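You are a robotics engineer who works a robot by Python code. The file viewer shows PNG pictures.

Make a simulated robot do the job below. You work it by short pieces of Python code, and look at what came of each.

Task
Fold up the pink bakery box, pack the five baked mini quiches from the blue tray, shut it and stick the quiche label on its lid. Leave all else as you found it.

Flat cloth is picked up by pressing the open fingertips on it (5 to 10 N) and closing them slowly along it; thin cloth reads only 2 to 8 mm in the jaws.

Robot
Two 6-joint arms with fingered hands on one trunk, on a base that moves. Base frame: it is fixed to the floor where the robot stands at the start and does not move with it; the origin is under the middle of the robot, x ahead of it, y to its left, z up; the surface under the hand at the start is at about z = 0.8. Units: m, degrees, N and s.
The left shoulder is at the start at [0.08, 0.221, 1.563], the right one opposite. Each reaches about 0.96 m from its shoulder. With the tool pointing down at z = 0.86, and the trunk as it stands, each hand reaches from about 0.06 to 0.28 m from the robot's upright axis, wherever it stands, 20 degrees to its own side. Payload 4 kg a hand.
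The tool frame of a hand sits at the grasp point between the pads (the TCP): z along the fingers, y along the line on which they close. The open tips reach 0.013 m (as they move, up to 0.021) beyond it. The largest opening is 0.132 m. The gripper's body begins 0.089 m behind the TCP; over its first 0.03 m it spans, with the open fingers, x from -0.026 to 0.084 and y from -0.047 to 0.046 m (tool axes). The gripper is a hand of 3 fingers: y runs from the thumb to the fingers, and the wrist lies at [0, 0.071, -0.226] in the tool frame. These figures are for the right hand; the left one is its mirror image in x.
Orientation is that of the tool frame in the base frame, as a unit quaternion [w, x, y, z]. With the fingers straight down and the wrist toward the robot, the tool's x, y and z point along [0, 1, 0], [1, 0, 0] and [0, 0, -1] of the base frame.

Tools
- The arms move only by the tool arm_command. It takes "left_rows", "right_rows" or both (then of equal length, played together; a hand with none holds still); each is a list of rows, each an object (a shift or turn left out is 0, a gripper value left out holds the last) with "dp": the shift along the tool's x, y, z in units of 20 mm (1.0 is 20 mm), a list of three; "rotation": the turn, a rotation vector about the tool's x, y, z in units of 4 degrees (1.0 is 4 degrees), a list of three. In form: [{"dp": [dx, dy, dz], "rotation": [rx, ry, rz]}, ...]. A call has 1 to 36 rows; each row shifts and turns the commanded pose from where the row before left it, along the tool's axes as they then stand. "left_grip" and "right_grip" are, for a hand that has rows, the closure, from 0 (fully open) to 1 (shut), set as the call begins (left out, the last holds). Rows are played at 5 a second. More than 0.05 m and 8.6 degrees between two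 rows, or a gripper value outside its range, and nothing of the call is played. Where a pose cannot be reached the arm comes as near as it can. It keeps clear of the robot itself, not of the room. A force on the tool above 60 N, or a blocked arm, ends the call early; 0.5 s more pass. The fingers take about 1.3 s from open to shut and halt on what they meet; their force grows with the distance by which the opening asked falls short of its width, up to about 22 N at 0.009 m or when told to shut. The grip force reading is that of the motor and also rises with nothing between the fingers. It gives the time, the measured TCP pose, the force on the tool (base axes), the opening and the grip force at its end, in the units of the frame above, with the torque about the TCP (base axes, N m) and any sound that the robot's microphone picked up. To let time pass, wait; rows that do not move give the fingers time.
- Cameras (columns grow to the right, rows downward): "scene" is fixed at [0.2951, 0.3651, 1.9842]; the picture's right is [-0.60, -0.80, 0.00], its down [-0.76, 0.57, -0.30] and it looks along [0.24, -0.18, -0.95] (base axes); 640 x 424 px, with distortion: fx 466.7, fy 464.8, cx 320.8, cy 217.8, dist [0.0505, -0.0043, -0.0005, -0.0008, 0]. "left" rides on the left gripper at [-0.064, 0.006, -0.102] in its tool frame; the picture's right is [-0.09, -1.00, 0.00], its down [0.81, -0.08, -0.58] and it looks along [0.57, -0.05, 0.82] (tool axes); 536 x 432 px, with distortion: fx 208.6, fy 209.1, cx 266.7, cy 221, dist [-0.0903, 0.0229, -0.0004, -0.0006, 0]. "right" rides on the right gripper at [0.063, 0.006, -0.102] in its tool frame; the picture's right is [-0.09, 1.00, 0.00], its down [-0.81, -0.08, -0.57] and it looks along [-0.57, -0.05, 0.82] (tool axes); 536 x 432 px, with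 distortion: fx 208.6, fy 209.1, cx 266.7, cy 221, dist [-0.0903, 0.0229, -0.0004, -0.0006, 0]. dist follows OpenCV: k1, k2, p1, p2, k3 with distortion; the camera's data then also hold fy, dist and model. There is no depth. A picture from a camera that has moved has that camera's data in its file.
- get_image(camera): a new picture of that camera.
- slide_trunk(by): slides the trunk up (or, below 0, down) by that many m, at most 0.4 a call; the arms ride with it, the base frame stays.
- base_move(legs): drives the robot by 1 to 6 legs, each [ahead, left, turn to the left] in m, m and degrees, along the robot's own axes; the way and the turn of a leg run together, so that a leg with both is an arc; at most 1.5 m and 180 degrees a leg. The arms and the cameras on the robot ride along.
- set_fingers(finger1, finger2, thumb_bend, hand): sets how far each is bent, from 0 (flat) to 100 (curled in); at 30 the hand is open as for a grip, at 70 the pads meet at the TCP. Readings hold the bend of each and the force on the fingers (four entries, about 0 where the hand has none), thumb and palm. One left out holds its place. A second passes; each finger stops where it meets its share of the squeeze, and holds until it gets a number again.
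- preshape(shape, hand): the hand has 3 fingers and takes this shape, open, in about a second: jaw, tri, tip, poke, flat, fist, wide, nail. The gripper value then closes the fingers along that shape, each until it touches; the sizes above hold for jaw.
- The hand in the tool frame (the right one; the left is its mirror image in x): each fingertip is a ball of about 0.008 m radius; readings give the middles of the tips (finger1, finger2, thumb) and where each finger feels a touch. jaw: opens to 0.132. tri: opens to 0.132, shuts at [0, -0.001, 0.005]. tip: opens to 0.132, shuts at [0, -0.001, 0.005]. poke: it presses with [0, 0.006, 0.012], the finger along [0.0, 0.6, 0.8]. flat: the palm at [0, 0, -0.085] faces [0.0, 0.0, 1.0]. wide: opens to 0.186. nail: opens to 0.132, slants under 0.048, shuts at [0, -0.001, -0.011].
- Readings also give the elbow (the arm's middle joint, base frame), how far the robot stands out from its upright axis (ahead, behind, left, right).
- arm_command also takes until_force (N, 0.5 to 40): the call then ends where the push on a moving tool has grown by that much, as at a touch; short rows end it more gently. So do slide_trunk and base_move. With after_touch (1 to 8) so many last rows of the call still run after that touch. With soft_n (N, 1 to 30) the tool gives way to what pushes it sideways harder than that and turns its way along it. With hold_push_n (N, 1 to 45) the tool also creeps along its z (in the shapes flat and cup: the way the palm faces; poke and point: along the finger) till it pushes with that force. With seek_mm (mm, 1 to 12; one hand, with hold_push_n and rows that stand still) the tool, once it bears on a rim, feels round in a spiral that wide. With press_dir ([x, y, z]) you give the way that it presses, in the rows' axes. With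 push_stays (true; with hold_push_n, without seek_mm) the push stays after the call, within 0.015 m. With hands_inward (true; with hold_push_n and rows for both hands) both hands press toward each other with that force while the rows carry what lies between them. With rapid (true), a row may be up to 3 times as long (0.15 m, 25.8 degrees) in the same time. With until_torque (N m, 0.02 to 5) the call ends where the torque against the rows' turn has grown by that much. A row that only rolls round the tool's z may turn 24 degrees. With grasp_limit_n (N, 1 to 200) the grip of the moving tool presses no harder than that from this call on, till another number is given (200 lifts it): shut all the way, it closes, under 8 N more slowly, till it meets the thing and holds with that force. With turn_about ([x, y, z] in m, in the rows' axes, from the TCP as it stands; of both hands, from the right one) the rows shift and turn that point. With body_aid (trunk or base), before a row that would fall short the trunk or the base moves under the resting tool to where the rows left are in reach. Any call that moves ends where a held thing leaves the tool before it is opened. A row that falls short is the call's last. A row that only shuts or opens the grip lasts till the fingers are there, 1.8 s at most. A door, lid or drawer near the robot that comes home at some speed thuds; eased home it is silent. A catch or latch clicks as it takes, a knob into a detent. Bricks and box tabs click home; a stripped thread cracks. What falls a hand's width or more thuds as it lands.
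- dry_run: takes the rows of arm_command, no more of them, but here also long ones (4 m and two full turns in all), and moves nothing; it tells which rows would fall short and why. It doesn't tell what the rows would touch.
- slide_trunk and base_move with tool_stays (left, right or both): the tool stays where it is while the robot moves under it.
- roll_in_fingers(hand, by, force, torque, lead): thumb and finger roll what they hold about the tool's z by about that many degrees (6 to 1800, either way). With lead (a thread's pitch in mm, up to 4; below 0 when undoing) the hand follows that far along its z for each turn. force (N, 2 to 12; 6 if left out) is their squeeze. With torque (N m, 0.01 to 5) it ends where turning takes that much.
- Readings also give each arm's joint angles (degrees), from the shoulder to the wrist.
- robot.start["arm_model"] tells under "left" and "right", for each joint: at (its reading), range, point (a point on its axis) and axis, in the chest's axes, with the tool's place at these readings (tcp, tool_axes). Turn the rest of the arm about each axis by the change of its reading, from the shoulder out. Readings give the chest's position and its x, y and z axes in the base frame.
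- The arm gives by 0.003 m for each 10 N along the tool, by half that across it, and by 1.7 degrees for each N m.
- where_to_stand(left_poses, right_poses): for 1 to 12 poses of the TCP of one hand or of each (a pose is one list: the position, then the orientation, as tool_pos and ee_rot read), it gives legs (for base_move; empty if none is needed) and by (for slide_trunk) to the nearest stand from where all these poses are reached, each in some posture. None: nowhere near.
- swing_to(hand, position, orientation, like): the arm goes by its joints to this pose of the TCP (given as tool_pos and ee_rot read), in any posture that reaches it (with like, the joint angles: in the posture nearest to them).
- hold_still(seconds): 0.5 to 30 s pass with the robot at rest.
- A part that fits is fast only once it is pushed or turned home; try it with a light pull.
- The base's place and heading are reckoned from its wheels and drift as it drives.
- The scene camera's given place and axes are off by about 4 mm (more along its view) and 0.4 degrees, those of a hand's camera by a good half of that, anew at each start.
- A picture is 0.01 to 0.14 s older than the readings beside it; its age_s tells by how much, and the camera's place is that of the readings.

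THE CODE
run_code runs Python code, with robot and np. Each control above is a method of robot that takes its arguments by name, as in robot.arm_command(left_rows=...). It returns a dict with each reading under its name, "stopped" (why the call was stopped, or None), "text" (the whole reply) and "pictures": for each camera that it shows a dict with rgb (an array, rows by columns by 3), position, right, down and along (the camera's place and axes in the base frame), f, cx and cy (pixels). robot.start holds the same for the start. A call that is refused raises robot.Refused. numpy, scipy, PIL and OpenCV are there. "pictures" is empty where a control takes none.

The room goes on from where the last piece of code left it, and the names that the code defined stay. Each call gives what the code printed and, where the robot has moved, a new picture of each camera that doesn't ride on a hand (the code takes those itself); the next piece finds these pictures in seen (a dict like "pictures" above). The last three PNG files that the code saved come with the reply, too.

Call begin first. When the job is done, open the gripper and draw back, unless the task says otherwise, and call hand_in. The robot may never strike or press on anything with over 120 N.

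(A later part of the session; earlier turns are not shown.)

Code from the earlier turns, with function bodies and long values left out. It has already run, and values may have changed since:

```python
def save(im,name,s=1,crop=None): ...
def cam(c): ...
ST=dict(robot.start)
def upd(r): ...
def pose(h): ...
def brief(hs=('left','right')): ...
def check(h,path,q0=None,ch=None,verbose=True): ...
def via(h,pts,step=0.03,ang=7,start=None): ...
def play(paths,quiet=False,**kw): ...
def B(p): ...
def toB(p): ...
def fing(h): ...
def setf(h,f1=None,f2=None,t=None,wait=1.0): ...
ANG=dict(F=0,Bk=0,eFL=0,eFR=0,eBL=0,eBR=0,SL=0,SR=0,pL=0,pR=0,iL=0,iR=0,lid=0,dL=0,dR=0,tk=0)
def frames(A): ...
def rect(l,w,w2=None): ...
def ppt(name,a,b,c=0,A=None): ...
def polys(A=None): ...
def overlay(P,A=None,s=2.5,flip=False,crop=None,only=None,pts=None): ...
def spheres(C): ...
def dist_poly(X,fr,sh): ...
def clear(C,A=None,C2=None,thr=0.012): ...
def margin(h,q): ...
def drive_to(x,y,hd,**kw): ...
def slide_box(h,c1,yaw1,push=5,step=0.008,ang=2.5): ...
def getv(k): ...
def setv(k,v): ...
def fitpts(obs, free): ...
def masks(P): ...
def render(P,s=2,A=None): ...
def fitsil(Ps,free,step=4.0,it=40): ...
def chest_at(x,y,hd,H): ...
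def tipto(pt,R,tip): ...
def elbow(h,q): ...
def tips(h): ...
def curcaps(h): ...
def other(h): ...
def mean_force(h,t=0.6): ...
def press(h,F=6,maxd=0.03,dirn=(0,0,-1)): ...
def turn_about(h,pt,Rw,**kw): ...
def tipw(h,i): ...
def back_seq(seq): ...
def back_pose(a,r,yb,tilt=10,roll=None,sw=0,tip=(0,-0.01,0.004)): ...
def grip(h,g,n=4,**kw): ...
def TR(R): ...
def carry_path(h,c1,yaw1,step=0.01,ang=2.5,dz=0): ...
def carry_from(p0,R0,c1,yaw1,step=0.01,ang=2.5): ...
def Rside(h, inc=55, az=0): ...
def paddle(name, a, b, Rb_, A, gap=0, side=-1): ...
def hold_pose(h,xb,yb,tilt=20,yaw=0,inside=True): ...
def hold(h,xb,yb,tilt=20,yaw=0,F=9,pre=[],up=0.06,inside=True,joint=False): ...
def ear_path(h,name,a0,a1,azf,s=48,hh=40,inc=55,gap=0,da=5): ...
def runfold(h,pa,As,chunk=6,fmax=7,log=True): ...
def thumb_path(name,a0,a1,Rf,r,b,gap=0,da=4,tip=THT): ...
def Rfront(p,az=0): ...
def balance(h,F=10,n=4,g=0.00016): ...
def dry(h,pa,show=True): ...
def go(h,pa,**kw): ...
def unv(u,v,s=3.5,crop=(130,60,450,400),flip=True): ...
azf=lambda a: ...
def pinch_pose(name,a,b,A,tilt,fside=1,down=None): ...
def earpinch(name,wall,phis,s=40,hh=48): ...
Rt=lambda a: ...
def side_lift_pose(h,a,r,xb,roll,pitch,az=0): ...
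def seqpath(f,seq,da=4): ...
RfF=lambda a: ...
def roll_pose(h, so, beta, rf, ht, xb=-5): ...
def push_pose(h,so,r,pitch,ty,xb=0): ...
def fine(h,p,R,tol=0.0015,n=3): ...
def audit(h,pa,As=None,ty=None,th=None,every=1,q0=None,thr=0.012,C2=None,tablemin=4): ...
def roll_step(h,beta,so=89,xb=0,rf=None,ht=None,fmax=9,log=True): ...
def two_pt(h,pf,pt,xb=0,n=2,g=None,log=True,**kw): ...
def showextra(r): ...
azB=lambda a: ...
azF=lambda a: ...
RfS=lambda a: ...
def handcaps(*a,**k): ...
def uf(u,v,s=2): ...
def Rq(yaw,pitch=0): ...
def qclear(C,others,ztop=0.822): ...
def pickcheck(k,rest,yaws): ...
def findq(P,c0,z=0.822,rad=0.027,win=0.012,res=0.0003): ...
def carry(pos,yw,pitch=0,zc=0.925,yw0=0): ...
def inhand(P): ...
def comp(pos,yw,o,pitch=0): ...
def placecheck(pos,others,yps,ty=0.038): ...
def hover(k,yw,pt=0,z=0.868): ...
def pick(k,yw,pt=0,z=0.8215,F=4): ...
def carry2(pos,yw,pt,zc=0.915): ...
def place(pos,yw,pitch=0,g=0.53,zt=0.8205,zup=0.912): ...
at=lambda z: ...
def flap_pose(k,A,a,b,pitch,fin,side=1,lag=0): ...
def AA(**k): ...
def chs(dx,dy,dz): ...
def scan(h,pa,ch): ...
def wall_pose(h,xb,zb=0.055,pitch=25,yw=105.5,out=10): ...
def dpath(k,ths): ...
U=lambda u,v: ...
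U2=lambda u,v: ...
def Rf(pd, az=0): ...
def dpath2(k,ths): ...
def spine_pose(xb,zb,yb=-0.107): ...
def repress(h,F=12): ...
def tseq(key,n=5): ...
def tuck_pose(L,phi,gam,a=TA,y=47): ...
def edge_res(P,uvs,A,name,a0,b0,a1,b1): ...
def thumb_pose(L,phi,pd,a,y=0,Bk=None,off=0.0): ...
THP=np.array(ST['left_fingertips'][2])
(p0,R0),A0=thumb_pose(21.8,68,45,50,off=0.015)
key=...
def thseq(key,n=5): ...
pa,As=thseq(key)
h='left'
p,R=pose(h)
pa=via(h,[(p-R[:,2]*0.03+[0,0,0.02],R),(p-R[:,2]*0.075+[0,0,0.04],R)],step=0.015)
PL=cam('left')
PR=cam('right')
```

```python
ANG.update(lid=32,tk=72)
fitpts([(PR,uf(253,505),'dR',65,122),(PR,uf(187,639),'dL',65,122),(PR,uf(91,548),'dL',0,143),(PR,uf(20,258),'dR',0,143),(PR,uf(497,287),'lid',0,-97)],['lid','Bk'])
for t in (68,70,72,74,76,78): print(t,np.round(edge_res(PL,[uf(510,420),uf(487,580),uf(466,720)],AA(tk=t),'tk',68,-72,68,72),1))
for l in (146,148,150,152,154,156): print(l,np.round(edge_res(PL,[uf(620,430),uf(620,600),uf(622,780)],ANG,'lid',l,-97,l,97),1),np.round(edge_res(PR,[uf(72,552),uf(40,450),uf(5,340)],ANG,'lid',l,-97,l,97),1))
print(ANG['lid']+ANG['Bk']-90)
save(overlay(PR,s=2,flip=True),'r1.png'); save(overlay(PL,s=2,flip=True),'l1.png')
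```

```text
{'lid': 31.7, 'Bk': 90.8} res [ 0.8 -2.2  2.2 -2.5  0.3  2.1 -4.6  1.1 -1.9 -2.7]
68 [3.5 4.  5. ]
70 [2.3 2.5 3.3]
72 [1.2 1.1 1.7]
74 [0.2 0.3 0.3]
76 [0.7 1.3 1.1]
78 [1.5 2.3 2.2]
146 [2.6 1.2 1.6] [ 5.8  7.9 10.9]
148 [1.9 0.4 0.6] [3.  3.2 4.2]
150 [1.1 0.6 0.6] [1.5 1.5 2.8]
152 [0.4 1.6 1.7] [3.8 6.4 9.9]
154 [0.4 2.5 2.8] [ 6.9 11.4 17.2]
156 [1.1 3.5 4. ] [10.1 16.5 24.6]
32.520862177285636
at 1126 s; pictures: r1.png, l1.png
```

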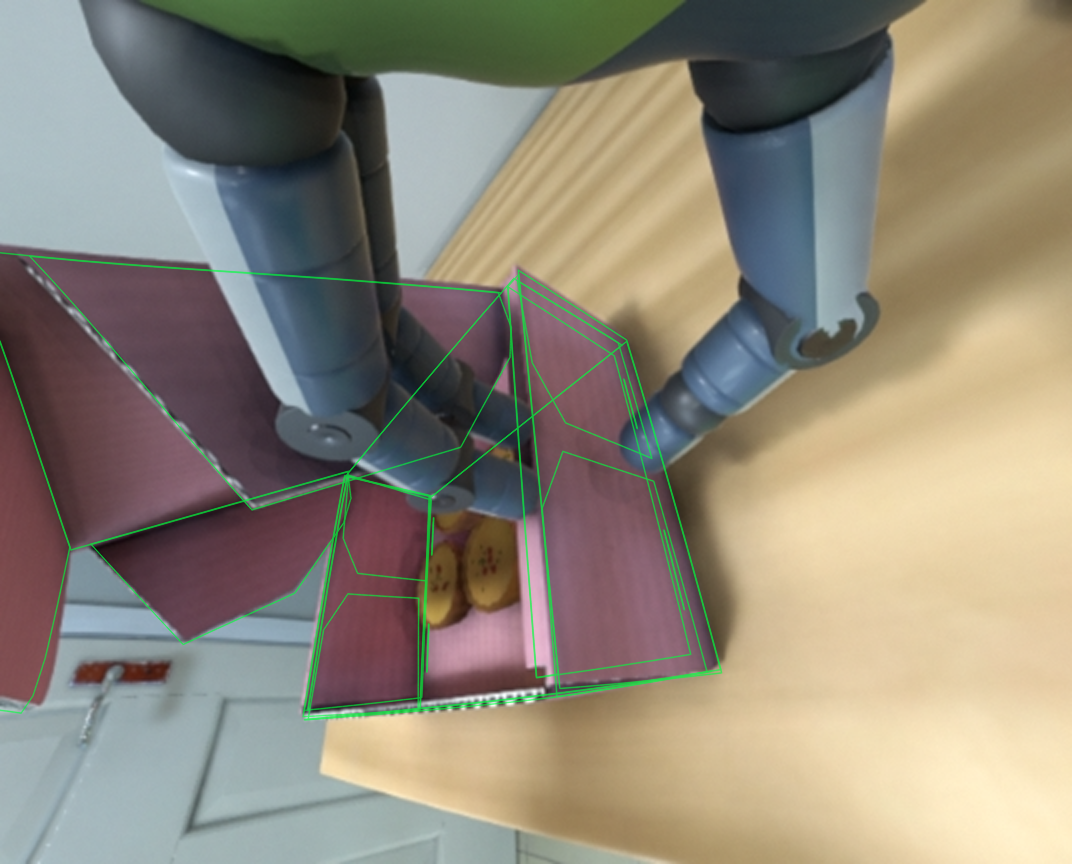

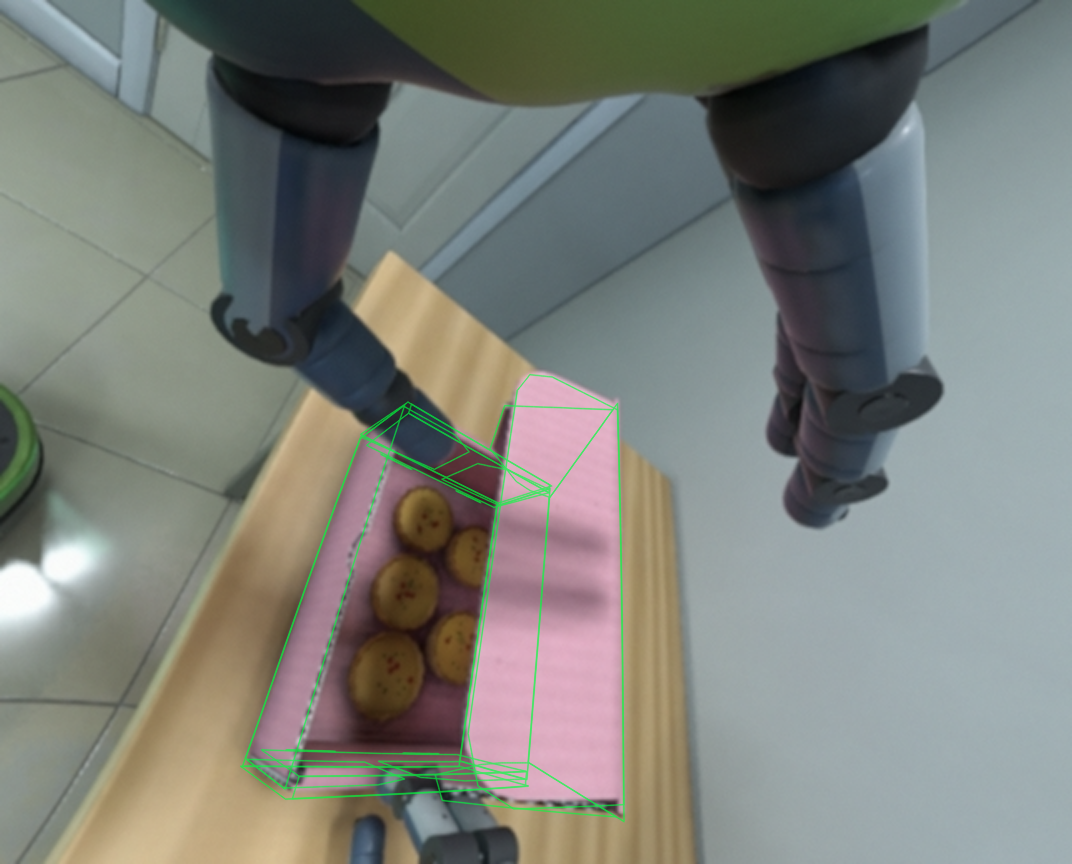

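```python
ANG['tk']=74; h='left'
setf(h,59.5,59.5,22); t=np.array(ST['left_fingertips']); FPT=t[:2].mean(0); FPT[0]=0; print(FPT)
def fing_pose(L,pd,d1,off=0,phi=74,Bk=90.8,y=0):
    A=AA(lid=L+90-Bk,tk=phi,Bk=Bk); R=Rf(pd); c=B(ppt('lid',150-d1,y,-9.5-off,A=A)); return (c-R@FPT,R),A
def fseq(key,n=5):
    seq=[np.array(a,float)+(np.array(b)-np.array(a))*s for a,b in zip(key[:-1],key[1:]) for s in np.linspace(0,1,n+1)[1:]]
    tp=[fing_pose(*k) for k in seq]; return [t[0] for t in tp],[t[1] for t in tp]
(p0,R0),A0=fing_pose(32.5,52,12,10)
pre=p0-R0[:,2]*0.04
p,R=pose(h)
pa=via(h,[(np.r_[p[:2],pre[2]+0.0],Rf(45)),(pre,R0),(p0,R0)],step=0.015); print(audit(h,pa,every=2)); print(dry(h,pa))
w,m,Q=check(h,pa)
pb,As=fseq([(32.5,52,12,10),(32.5,52,12,0),(44,56,14,0),(55,58,15.5,0),(66,58,17,0)]); print(audit(h,pb,As,q0=Q[-1],every=4))
```

```text
left fingers [59.0, 59.0, 26.0] [[-0.0112, 0.0262, 0.0052], [0.012, 0.0256, 0.0056], [0.0, -0.0834, -0.0002]] forces [0.0, 0.1, 0.0, 0.1, 0.0, 0.0] w 0.0955
[0.     0.0259 0.0054]
check left err 0.0001 margin 9.8 [-27.  10.   0.  87.   1. -99.  28.]
   8 {'lid': ('f2tip', 9), 'tk': ('thb', 7)}
   9 {'lid': ('f2tip', 10), 'tk': ('thb', 1)}
True
True
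check left err 0.0001 margin 9.8 [-27.  10.   0.  87.   1. -99.  28.]
check left err 0.0000 margin 14.4 [-29.   6.   0.  84.   4. -96.  30.]
   0 {'lid': ('f2tip', 8), 'tk': ('thb', 3)}
   4 {'lid': ('f2tip', 0), 'tk': ('f2tip', 2)}
   8 {'lid': ('f1tip', 1), 'tk': ('f1tip', 5)}
   12 {'lid': ('f2tip', 1), 'tk': ('f2tip', 7)}
   16 {'lid': ('f2tip', 1), 'tk': ('f2tip', 9)}
   19 {'lid': ('f2tip', 1), 'tk': ('f2tip', 10)}
True
at 1129 s; pictures: scene
```

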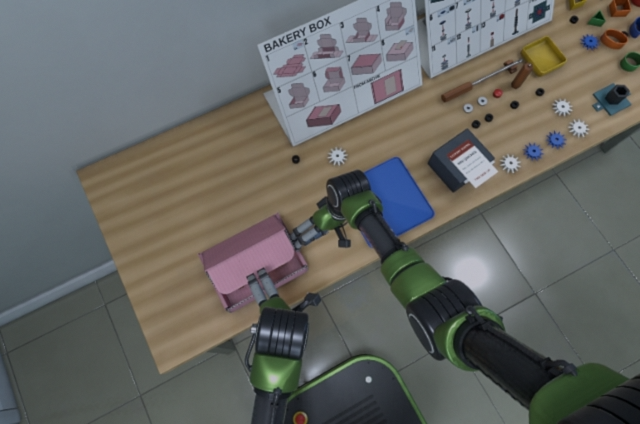

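```python
setf(h,t=8); print(audit(h,pa,every=2)); go(h,pa); fine(h,p0,R0); brief()
r=play({h:pb[:10]}); brief(); fing(h)
PR=cam('right'); save(overlay(PR,As[9],s=2,flip=True),'r0.png')
if not r['stopped'] and np.linalg.norm(ST['left_wrist_force'])<6:
    r=play({h:pb[10:]}); brief(); fing(h); print(ST.get('left_touch'))
PL=cam('left'); save(overlay(PL,As[-1],s=2,flip=True),'l1.png')
PR=cam('right'); save(overlay(PR,As[-1],s=2,flip=True),'r1.png')
```

```text
left fingers [59.0, 59.0, 3.0] [[-0.0112, 0.0262, 0.0052], [0.012, 0.0256, 0.0056], [0.0, -0.0963, -0.0086]] forces [0.0, 0.1, 0.1, 0.0, 0.0, 0.0] w 0.1098
check left err 0.0001 margin 9.8 [-27.  10.   0.  87.   1. -99.  28.]
   8 {'lid': ('f2tip', 9), 'tk': ('f2tip', 9)}
   9 {'lid': ('f2tip', 10), 'tk': ('thb', 9)}
True
t=1132.9 stop=None
 L p=[0.5862, 0.3566, 0.9876] F=[0.0, -0.1, -0.1] w=0.1098 gf=0.1 q=[-27, 10, 0, 88, 1, -100, 29]
 fine err [-0.8  1.  -0.2]
t=1133.5 stop=None
 L p=[0.5862, 0.3588, 0.989] F=[0.1, -0.7, -0.5] w=0.1098 gf=0.0 q=[-27, 10, 0, 88, 1, -99, 28]
 R p=[0.5591, 0.2448, 0.8794] F=[1.1, 1.8, 12.9] w=0.0282 gf=6.8 q=[1, 19, 0, 52, 11, -72, -95]
t=1136.1 stop=None
 L p=[0.5586, 0.3625, 0.9709] F=[0.1, 0.4, 1.5] w=0.1100 gf=0.9 q=[-28, 8, 0, 88, 3, -101, 30]
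t=1136.1 stop=None
 L p=[0.5586, 0.3625, 0.9709] F=[0.1, 0.4, 1.5] w=0.1100 gf=0.9 q=[-28, 8, 0, 88, 3, -101, 30]
 R p=[0.5591, 0.2448, 0.8794] F=[0.1, 1.8, 13.1] w=0.0282 gf=6.7 q=[1, 19, 0, 52, 11, -72, -95]
left fingers [59.0, 59.0, 5.0] [[-0.0118, 0.0269, 0.0049], [0.012, 0.0256, 0.0056], [0.0, -0.0963, -0.0086]] forces [0.3, 0.5, 0.1, 0.0, 0.1, 0.1] w 0.11
t=1138.6 stop=None
 L p=[0.5257, 0.3646, 0.9285] F=[0.0, -0.9, 1.9] w=0.1108 gf=0.7 q=[-30, 5, 0, 85, 4, -97, 31]
t=1138.6 stop=None
 L p=[0.5257, 0.3646, 0.9285] F=[0.0, -0.9, 1.9] w=0.1108 gf=0.7 q=[-30, 5, 0, 85, 4, -97, 31]
 R p=[0.5591, 0.2448, 0.8794] F=[-0.4, 1.8, 13.8] w=0.0282 gf=7.1 q=[1, 19, 0, 52, 11, -72, -95]
left fingers [58.0, 57.0, 6.0] [[-0.0114, 0.0278, 0.0054], [0.0121, 0.0273, 0.0063], [0.0, -0.0963, -0.0086]] forces [0.4, 1.2, 0.0, 0.0, 0.1, 0.0] w 0.1108
[[-0.0123, 0.0208, 0.009], [0.0122, 0.023, 0.011], None]
at 1139 s; pictures: scene, r0.png, l1.png, r1.png
```

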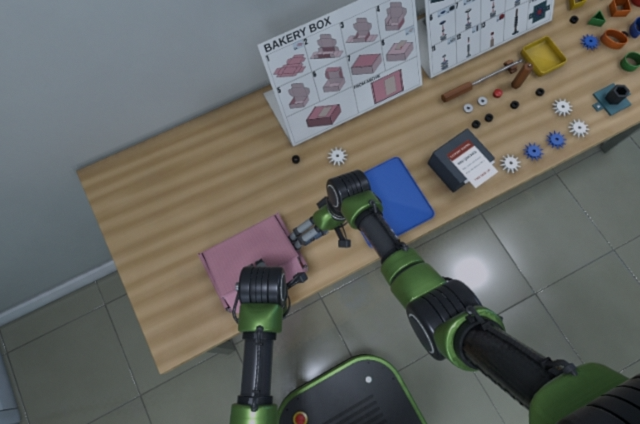

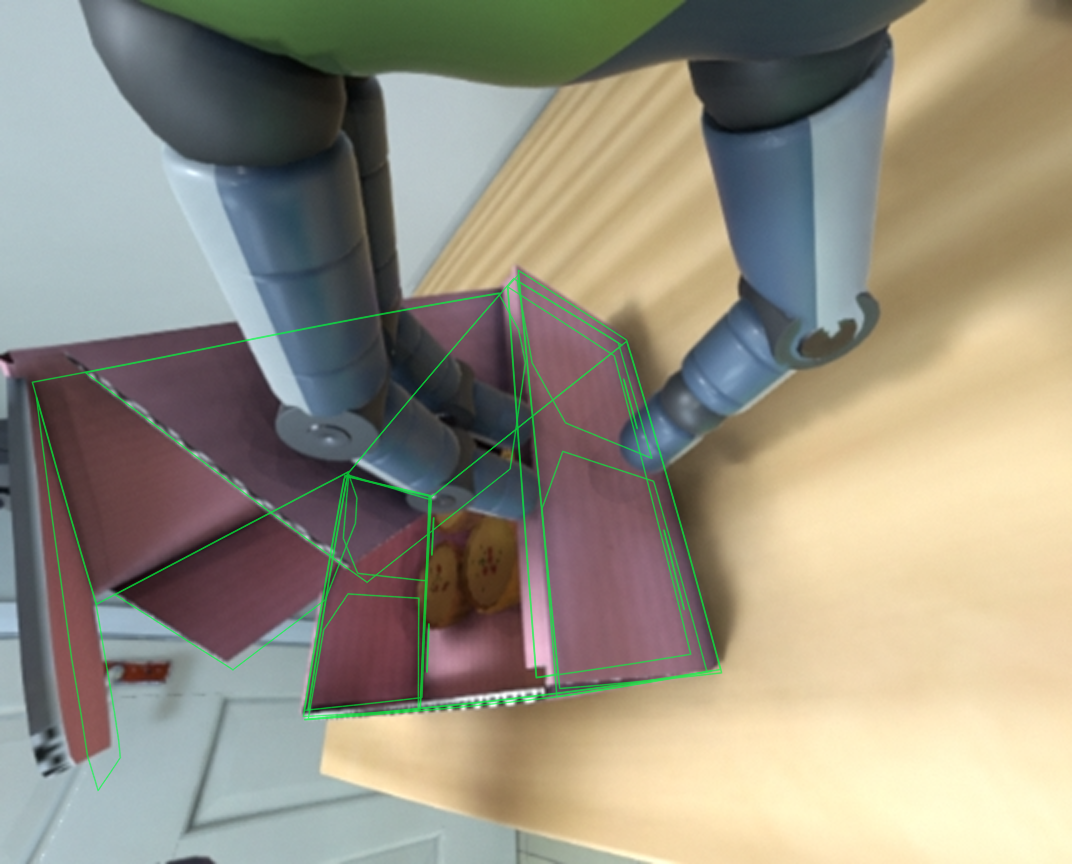

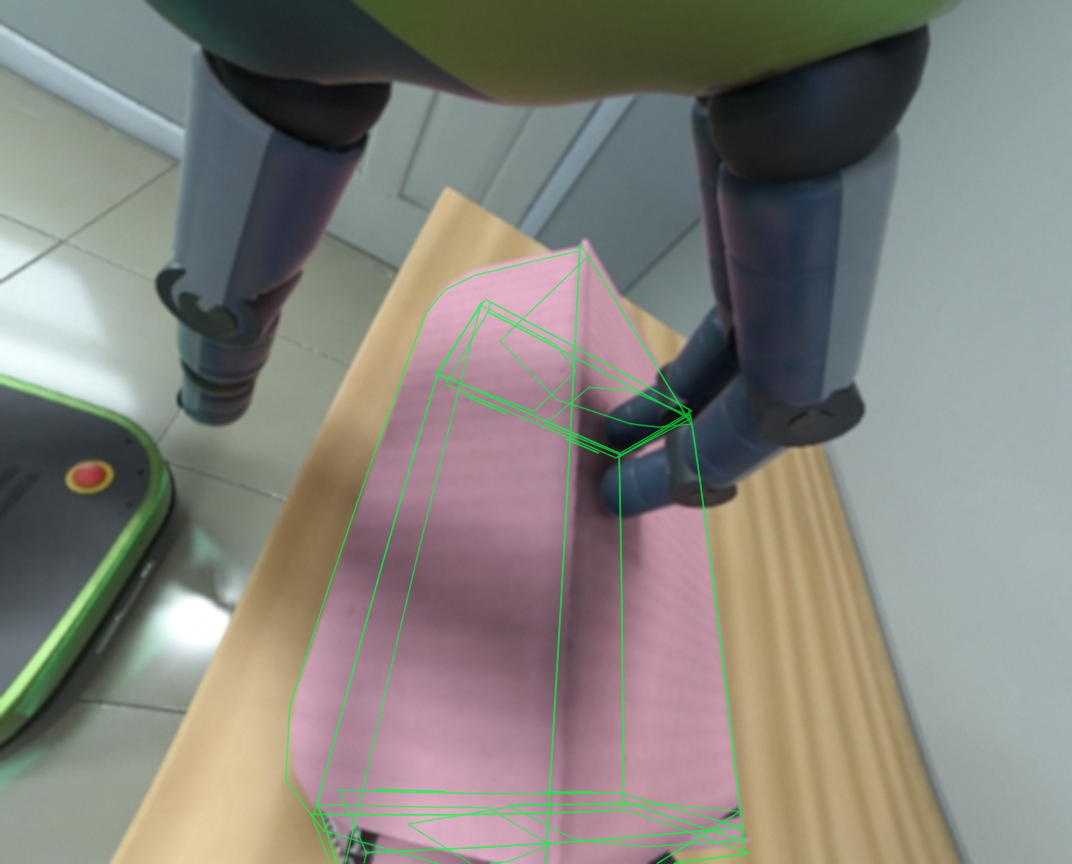

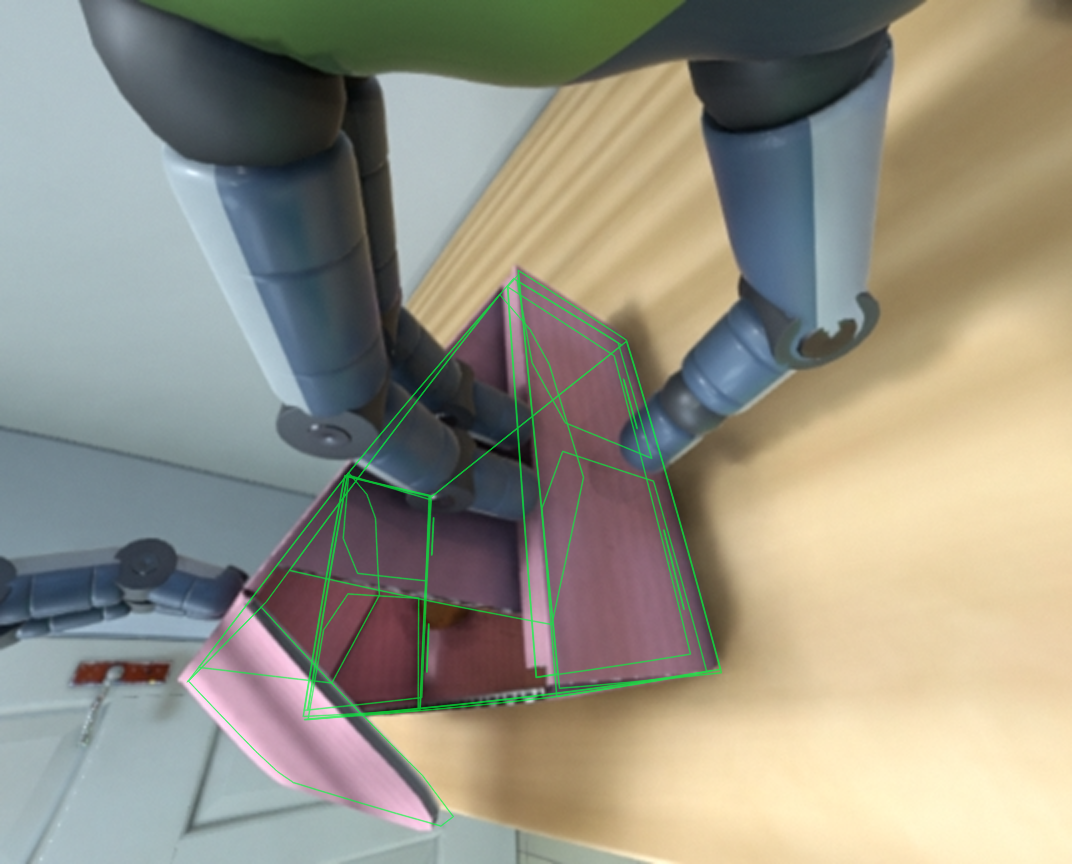

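```python
h='left'; setf(h,t=45,wait=1.2); setf(h,t=58,wait=1.0)
r=grip(h,0.715,n=5); brief(); print(ST.get('left_touch'))
t=np.array(ST['left_fingertips']); THP=t[2].copy(); THP[0]=0; FPT=t[:2].mean(0); FPT[0]=0
def phi_of(L,pd,d1,Bk=90.8,off=10.0):
    (p,R),A=fing_pose(L,pd,d1,Bk=Bk); c=toB(p+R@THP)*1000; o,u,_,n=frames(A)['lid']; d=c-(o+150*u); x,w=d@u,-(d@n)
    rr=np.hypot(x,w); ph=np.degrees(np.arctan2(-w,x)+np.arcsin(off/rr)); A['tk']=ph
    return ph,np.sqrt(rr*rr-off*off),np.round(ppt('tk',68,0,A=A)*1000),np.round(c)
for k in [(66,58,17),(60,56,16),(59,50,15.3),(59,47,15),(59,45,14.6),(64,40,14.6),(71,34,14.7)]: print(k,phi_of(*k))
PL=cam('left'); save(overlay(PL,fing_pose(65,58,17)[1],s=2,flip=True),'l1.png')
```

```text
left fingers [59.0, 59.0, 46.0] [[-0.0125, 0.0265, 0.005], [0.0116, 0.0256, 0.0048], [0.0001, -0.0501, 0.004]] forces [0.3, 1.0, 0.0, 0.0, 0.0, 0.0] w 0.0629
left fingers [59.0, 59.0, 56.0] [[-0.0124, 0.0263, 0.0064], [0.0122, 0.0259, 0.0049], [0.0004, -0.0314, 0.0037]] forces [0.3, 0.3, 0.0, 0.1, 0.5, 0.0] w 0.0439
t=1145.7 stop=None
 L p=[0.5269, 0.3651, 0.9273] F=[0.0, 0.3, 0.1] w=0.0290 gf=1.2 q=[-30, 5, 0, 85, 4, -97, 31]
left jaw [65.0, 65.0, 58.0] [[-0.0114, 0.0166, 0.0044], [0.0123, 0.0162, 0.0045], [0.0005, -0.0289, 0.0039]] forces [0.2, 0.6, 0.0, 0.0, 0.2, 0.0] w 0.029
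t=1145.7 stop=None
 L p=[0.5269, 0.3651, 0.9273] F=[0.0, 0.3, 0.1] w=0.0290 gf=1.2 q=[-30, 5, 0, 85, 4, -97, 31]
 R p=[0.5591, 0.2447, 0.8794] F=[-1.2, 1.2, 13.4] w=0.0281 gf=6.6 q=[1, 19, 0, 52, 11, -72, -95]
[None, [0.0119, 0.0109, 0.0091], None]
(66, 58, 17) (np.float64(92.52223912511218), np.float64(27.334255333019854), array([-86.,   0.,  72.]), array([-80.,  -0., 113.]))
(60, 56, 16) (np.float64(100.64632792026671), np.float64(29.63696767946985), array([-76.,   0.,  85.]), array([-73.,   0., 124.]))
(59, 50, 15.3) (np.float64(107.61050352499093), np.float64(31.608823249576773), array([-68.,   0.,  85.]), array([-70.,   0., 123.]))
(59, 47, 15) (np.float64(110.48138544024371), np.float64(32.445538740108624), array([-65.,   0.,  84.]), array([-68.,   0., 121.]))
(59, 45, 14.6) (np.float64(112.04171885400191), np.float64(32.978925031235555), array([-63.,   0.,  84.]), array([-68.,  -0., 120.]))
(64, 40, 14.6) (np.float64(112.04171885400196), np.float64(32.9789250312356), array([-64.,   0.,  72.]), array([-71.,   0., 108.]))
(71, 34, 14.7) (np.float64(111.09894404306881), np.float64(32.70696254736572), array([-63.,   0.,  55.]), array([-75.,   0.,  90.]))
at 1146 s; pictures: scene, l1.png
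```

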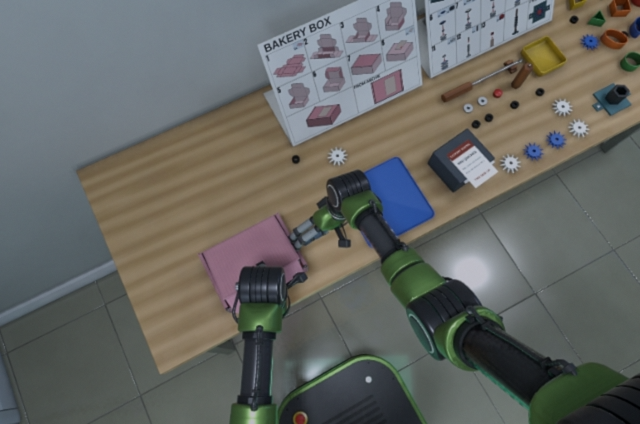

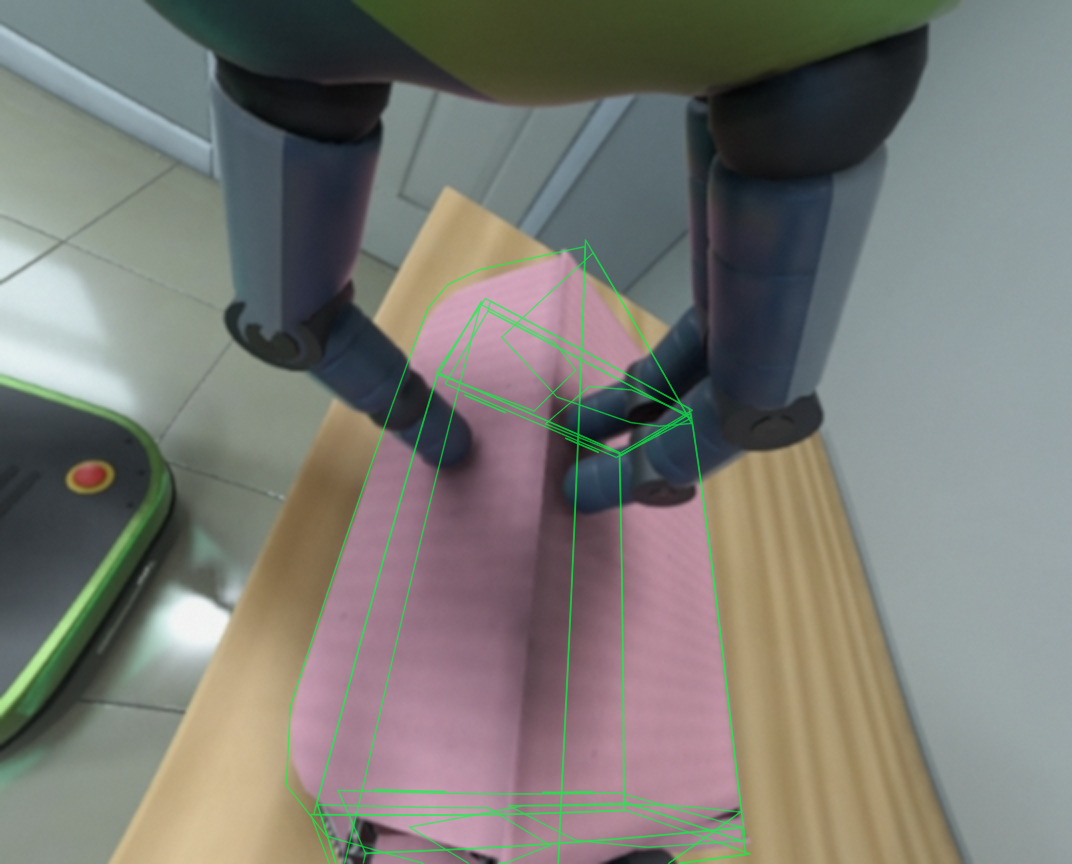

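```python
h='left'; setf(h,59.5,59.5,59,wait=1.5); brief(); print(ST.get('left_touch'))
t=np.array(ST['left_fingertips']); THP=t[2].copy(); THP[0]=0; FPT=t[:2].mean(0); FPT[0]=0
p,R=pose(h); c=toB(p+R@FPT)*1000; print('finger centre',c, 'thumb',toB(p+R@THP)*1000)
PL=cam('left'); PR=cam('right')
save(overlay(PL,fing_pose(65,58,17)[1],s=2,flip=True),'l1.png'); save(overlay(PR,fing_pose(65,58,17)[1],s=2,flip=True),'r1.png')
for k in [(66,58,17),(60,56,16),(59,50,15.3),(59,47,15),(59,45,14.6),(64,40,14.6),(71,34,14.7)]: print(k,phi_of(*k))
```

```text
left fingers [59.0, 59.0, 61.0] [[-0.0123, 0.0263, 0.0045], [0.0124, 0.0254, 0.0067], [0.0, -0.0258, 0.006]] forces [0.2, 0.8, 0.0, 0.0, 1.8, 0.0] w 0.039
t=1148.7 stop=None
 L p=[0.5248, 0.3647, 0.9274] F=[-2.5, 0.0, 1.1] w=0.0390 gf=1.7 q=[-30, 5, 0, 85, 4, -97, 31]
 R p=[0.5591, 0.2447, 0.8794] F=[0.3, 0.4, 12.8] w=0.0281 gf=6.4 q=[1, 19, 0, 52, 11, -72, -95]
[None, [0.0117, 0.0201, 0.0105], [0.0003, -0.0251, 0.0142]]
finger centre [-43.0835  -1.4686 136.3251] thumb [-86.7002  -1.408  108.658 ]
(66, 58, 17) (np.float64(87.3710858819364), np.float64(34.03796212038116), array([-92.,   0.,  74.]), array([-85.,  -0., 109.]))
(60, 56, 16) (np.float64(95.8012895628168), np.float64(36.27304887004058), array([-82.,   0.,  87.]), array([-78.,   0., 120.]))
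(59, 50, 15.3) (np.float64(103.02067942762345), np.float64(38.19528063503495), array([-74.,   0.,  87.]), array([-74.,   0., 118.]))
(59, 47, 15) (np.float64(106.00935396841143), np.float64(39.01459404248029), array([-70.,   0.,  86.]), array([-72.,   0., 116.]))
(59, 45, 14.6) (np.float64(107.69548712786884), np.float64(39.54396884721988), array([-68.,   0.,  85.]), array([-71.,   0., 115.]))
(64, 40, 14.6) (np.float64(107.6954871278688), np.float64(39.543968847219794), array([-69.,   0.,  72.]), array([-74.,  -0., 102.]))
(71, 34, 14.7) (np.float64(106.71404637734524), np.float64(39.277018027938034), array([-69.,   0.,  55.]), array([-77.,   0.,  84.]))
at 1149 s; pictures: scene, l1.png, r1.png
```

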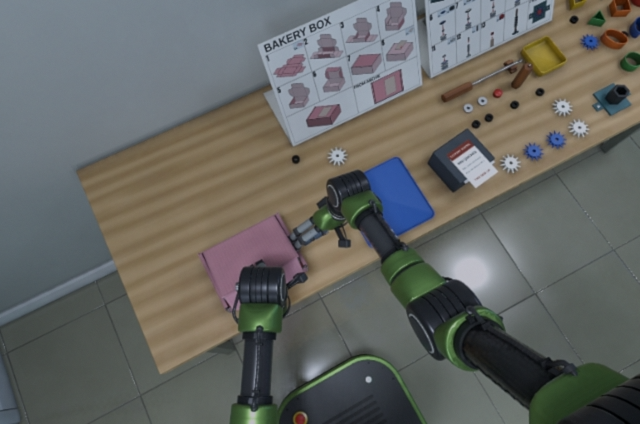

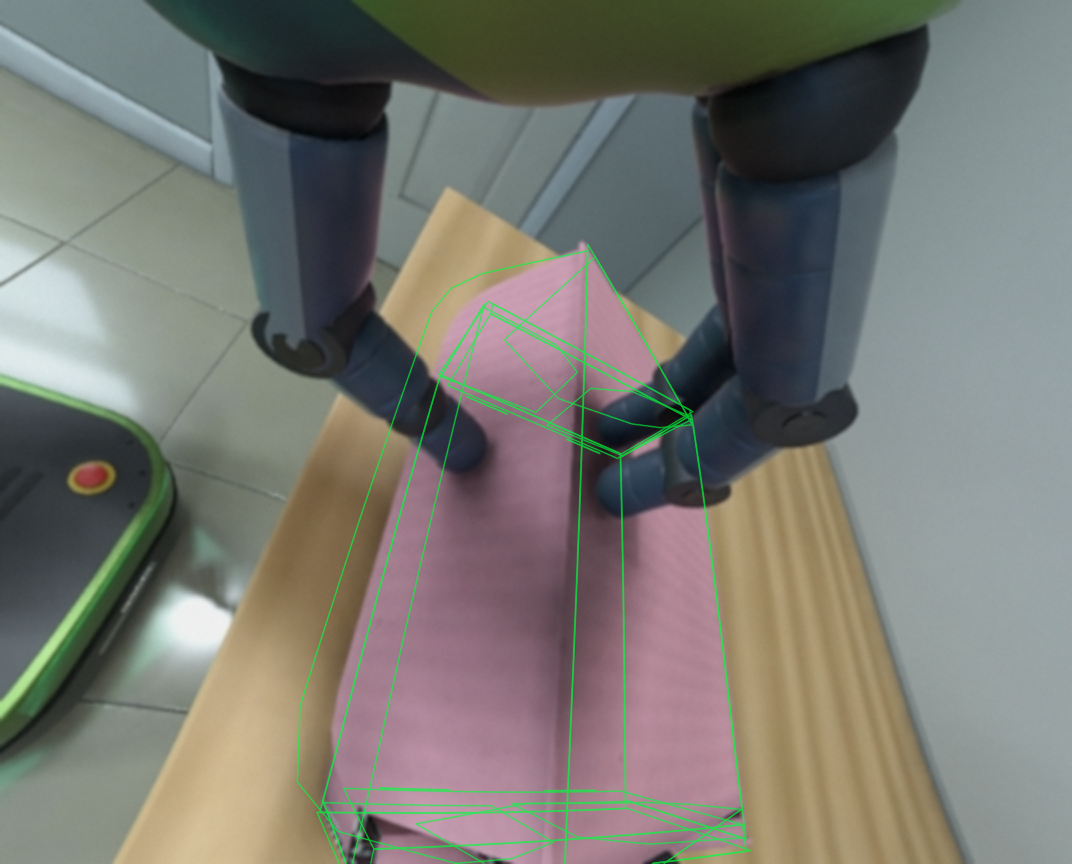

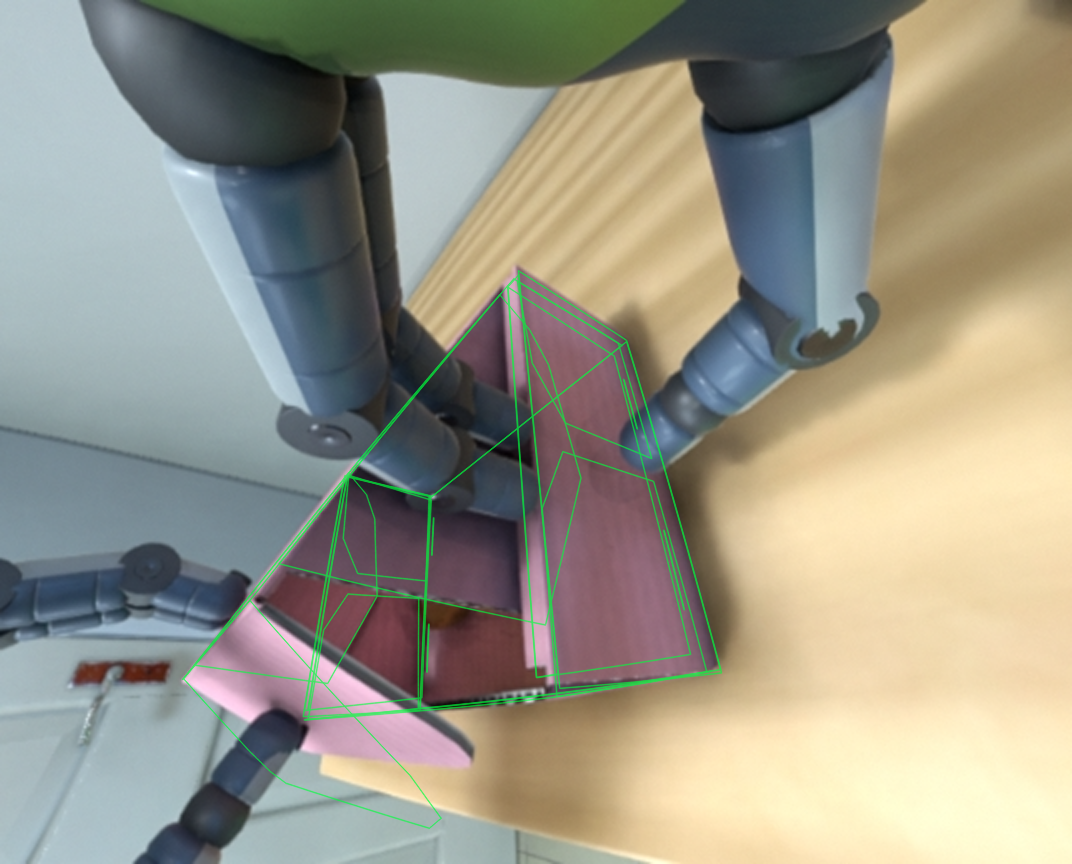

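```python
h='left'
pb,As=fseq([(66,58,17),(60,58,16.3),(59,51,15.4)],5)
print(audit(h,pb,None)); r=go(h,pb); upd(robot.hold_still(seconds=0.5)); brief(); fing(h); print(ST.get('left_touch'))
Ap=fing_pose(59,51,15.4,phi=102)[1]
PL=cam('left'); PR=cam('right')
save(overlay(PL,Ap,s=2,flip=True),'l1.png'); save(overlay(PR,Ap,s=2,flip=True),'r1.png'); save(np.ascontiguousarray(PR['rgb'][::-1,::-1]),'r2.png',5,crop=(60,250,300,420))
```

```text
check left err 0.0001 margin 16.5 [-31.   3.   0.  88.   1. -91.  32.]
   0 {'tk': ('f2b', -9)}
   1 {'tk': ('f1b', -10)}
   2 {'tk': ('f1b', -8)}
   3 {'tk': ('f1b', -10)}
   4 {'tk': ('f2b', -9)}
   5 {'tk': ('f1b', -9)}
   6 {'tk': ('f1b', -8)}
   8 {'tk': ('f2b', -8)}
True
  !! stopped in row 3 (left hand): the held thing left the tool; the commanded pose is now the measured one
t=1150.0 stop=stopped in row 3 (left hand): the held thing left the tool; the commanded pose is now the measured one
 L p=[0.5283, 0.3647, 0.9292] F=[-1.9, 0.8, 1.5] w=0.0389 gf=1.3 q=[-30, 5, 0, 85, 4, -97, 30]
t=1150.6 stop=None
 L p=[0.529, 0.364, 0.9307] F=[-0.1, -0.2, 0.4] w=0.0435 gf=0.9 q=[-30, 5, 0, 85, 4, -97, 30]
 R p=[0.5595, 0.242, 0.8792] F=[-1.1, -1.2, 4.5] w=0.0294 gf=2.1 q=[1, 19, 0, 52, 11, -72, -95]
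left fingers [59.0, 60.0, 52.0] [[-0.0123, 0.0263, 0.0045], [0.0124, 0.025, 0.0057], [0.0004, -0.031, 0.0013]] forces [0.0, 0.6, 0.0, 0.0, 0.2, 0.1] w 0.0435
[None, [0.0122, 0.0182, 0.0103], None]
at 1151 s; pictures: scene, l1.png, r1.png, r2.png
```

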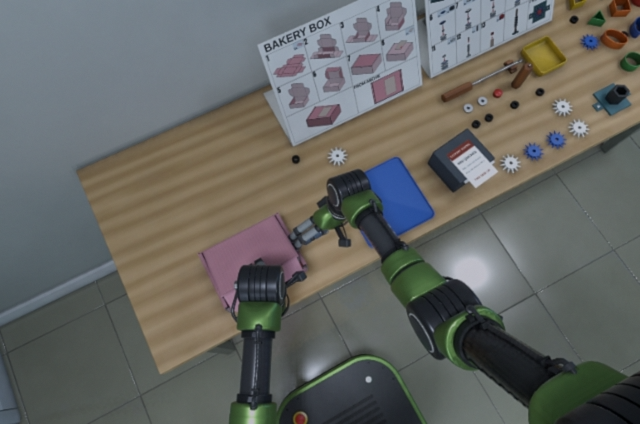

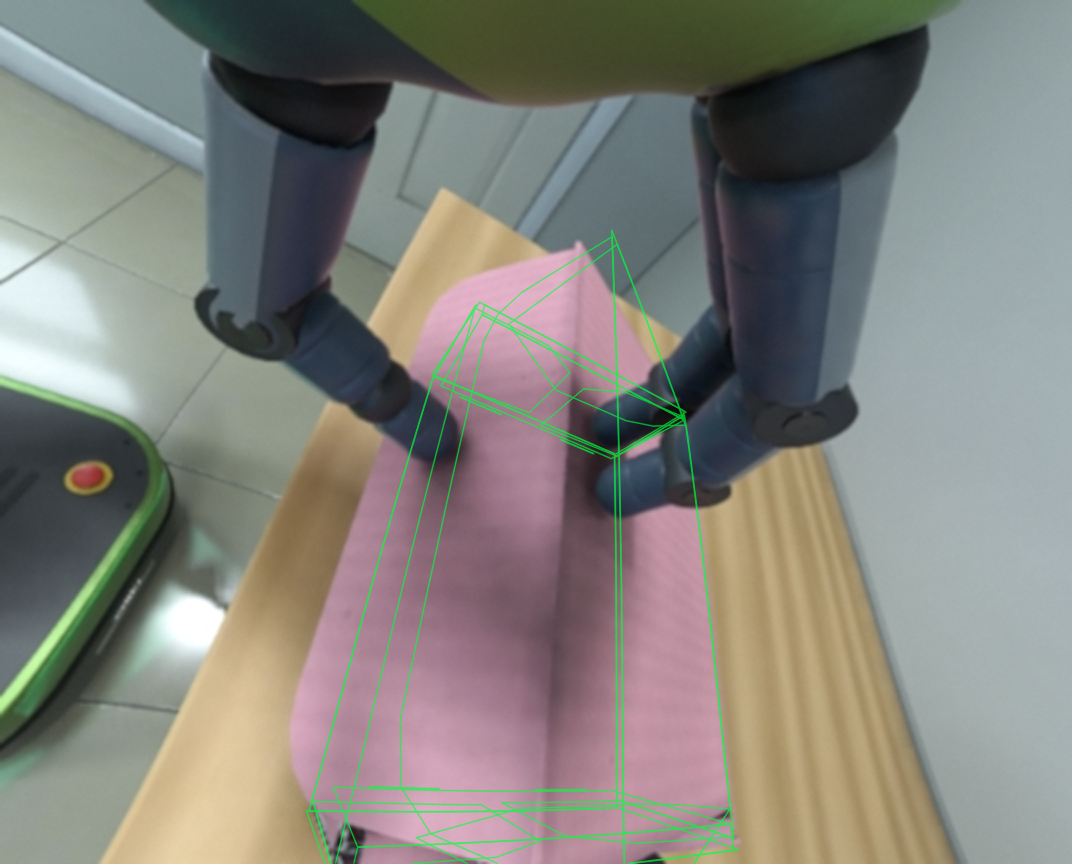

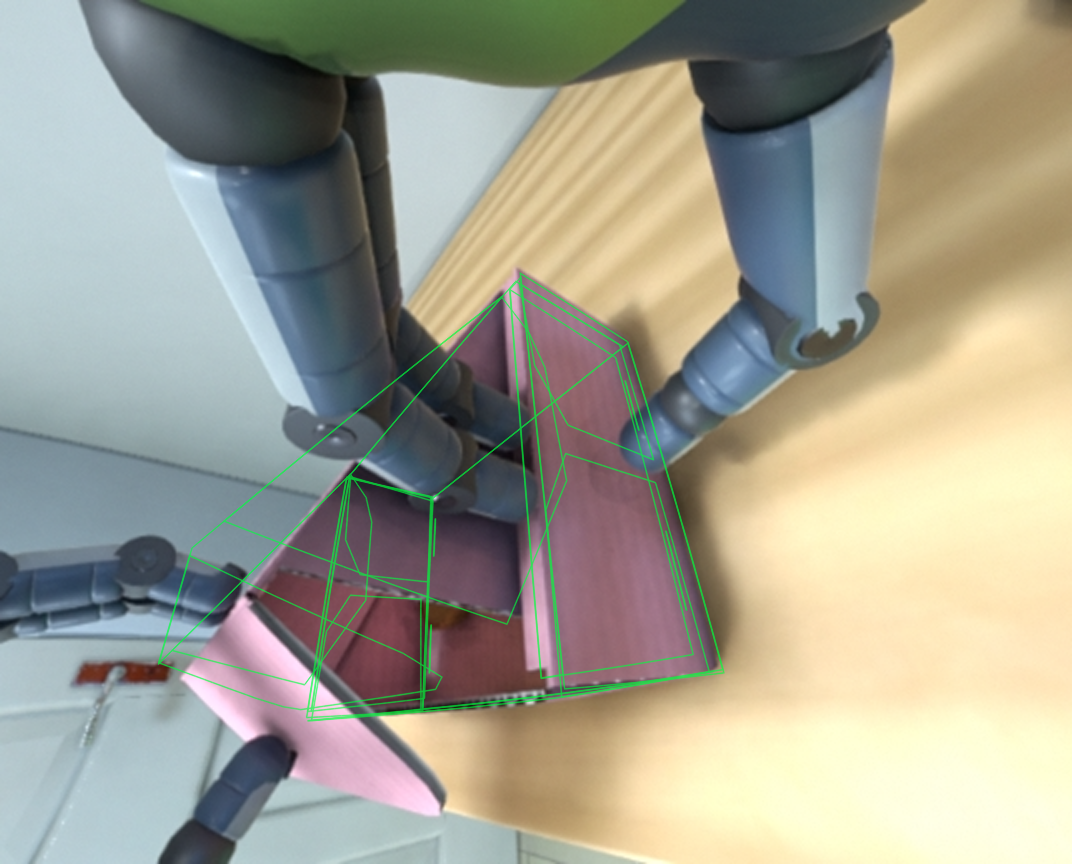

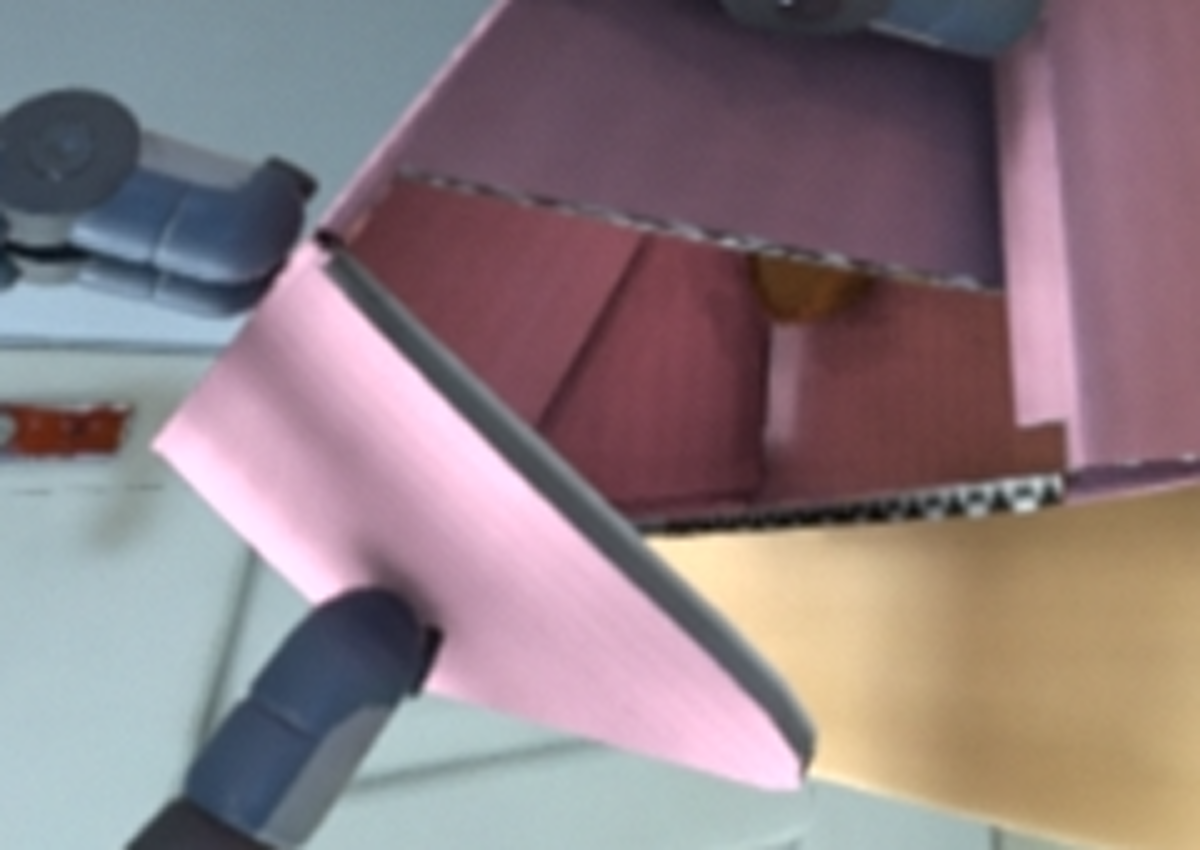

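```python
def anchor(h='right',F=13):
    R=pose(h)[1]; d=R.T@np.array([0,0,-1.0])
    r=upd(robot.arm_command(**{h+'_rows':[{'dp':[0,0,0]}]*8},hold_push_n=F,push_stays=True,press_dir=[float(x) for x in d])); showextra(r); brief([h]); print(toB(tipw(h,0)),toB(tipw(h,1)))
anchor()
for i in range(4):
    upd(robot.hold_still(seconds=1.0)); fing('left')
brief()
```

```text
!! right_still pressing with: 13
t=1153.0 stop=None
 R p=[0.5611, 0.2423, 0.876] F=[-1.2, -0.8, 9.3] w=0.0310 gf=5.3 q=[1, 20, 0, 51, 12, -71, -96]
[-0.028  -0.1067  0.0823] [-0.0041 -0.1069  0.0812]
left fingers [59.0, 61.0, 57.0] [[-0.0123, 0.0263, 0.0045], [0.012, 0.0223, 0.0061], [-0.0008, -0.0279, 0.0032]] forces [0.0, 0.5, 0.0, 0.0, 0.4, 0.1] w 0.0409
left fingers [59.0, 60.0, 54.0] [[-0.0123, 0.0263, 0.0045], [0.0118, 0.0237, 0.0049], [-0.0005, -0.0302, 0.0011]] forces [0.0, 0.6, 0.0, 0.0, 0.2, 0.0] w 0.0427
left fingers [59.0, 61.0, 56.0] [[-0.0123, 0.0263, 0.0045], [0.0121, 0.0226, 0.0035], [0.0008, -0.0283, 0.0022]] forces [0.1, 0.3, 0.0, 0.0, 0.4, 0.0] w 0.0403
left fingers [59.0, 61.0, 60.0] [[-0.0123, 0.0263, 0.0045], [0.0117, 0.0242, 0.0026], [0.0003, -0.0232, 0.0026]] forces [0.0, 0.2, 0.0, 0.0, 0.7, 0.1] w 0.0357
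t=1157.5 stop=None
 L p=[0.5285, 0.3659, 0.9312] F=[0.0, 0.6, 0.4] w=0.0357 gf=1.1 q=[-30, 5, 0, 85, 4, -97, 30]
 R p=[0.5611, 0.2438, 0.8791] F=[-1.7, 1.3, 14.1] w=0.0277 gf=6.0 q=[1, 20, 0, 51, 12, -71, -96]
at 1158 s; pictures: scene
```

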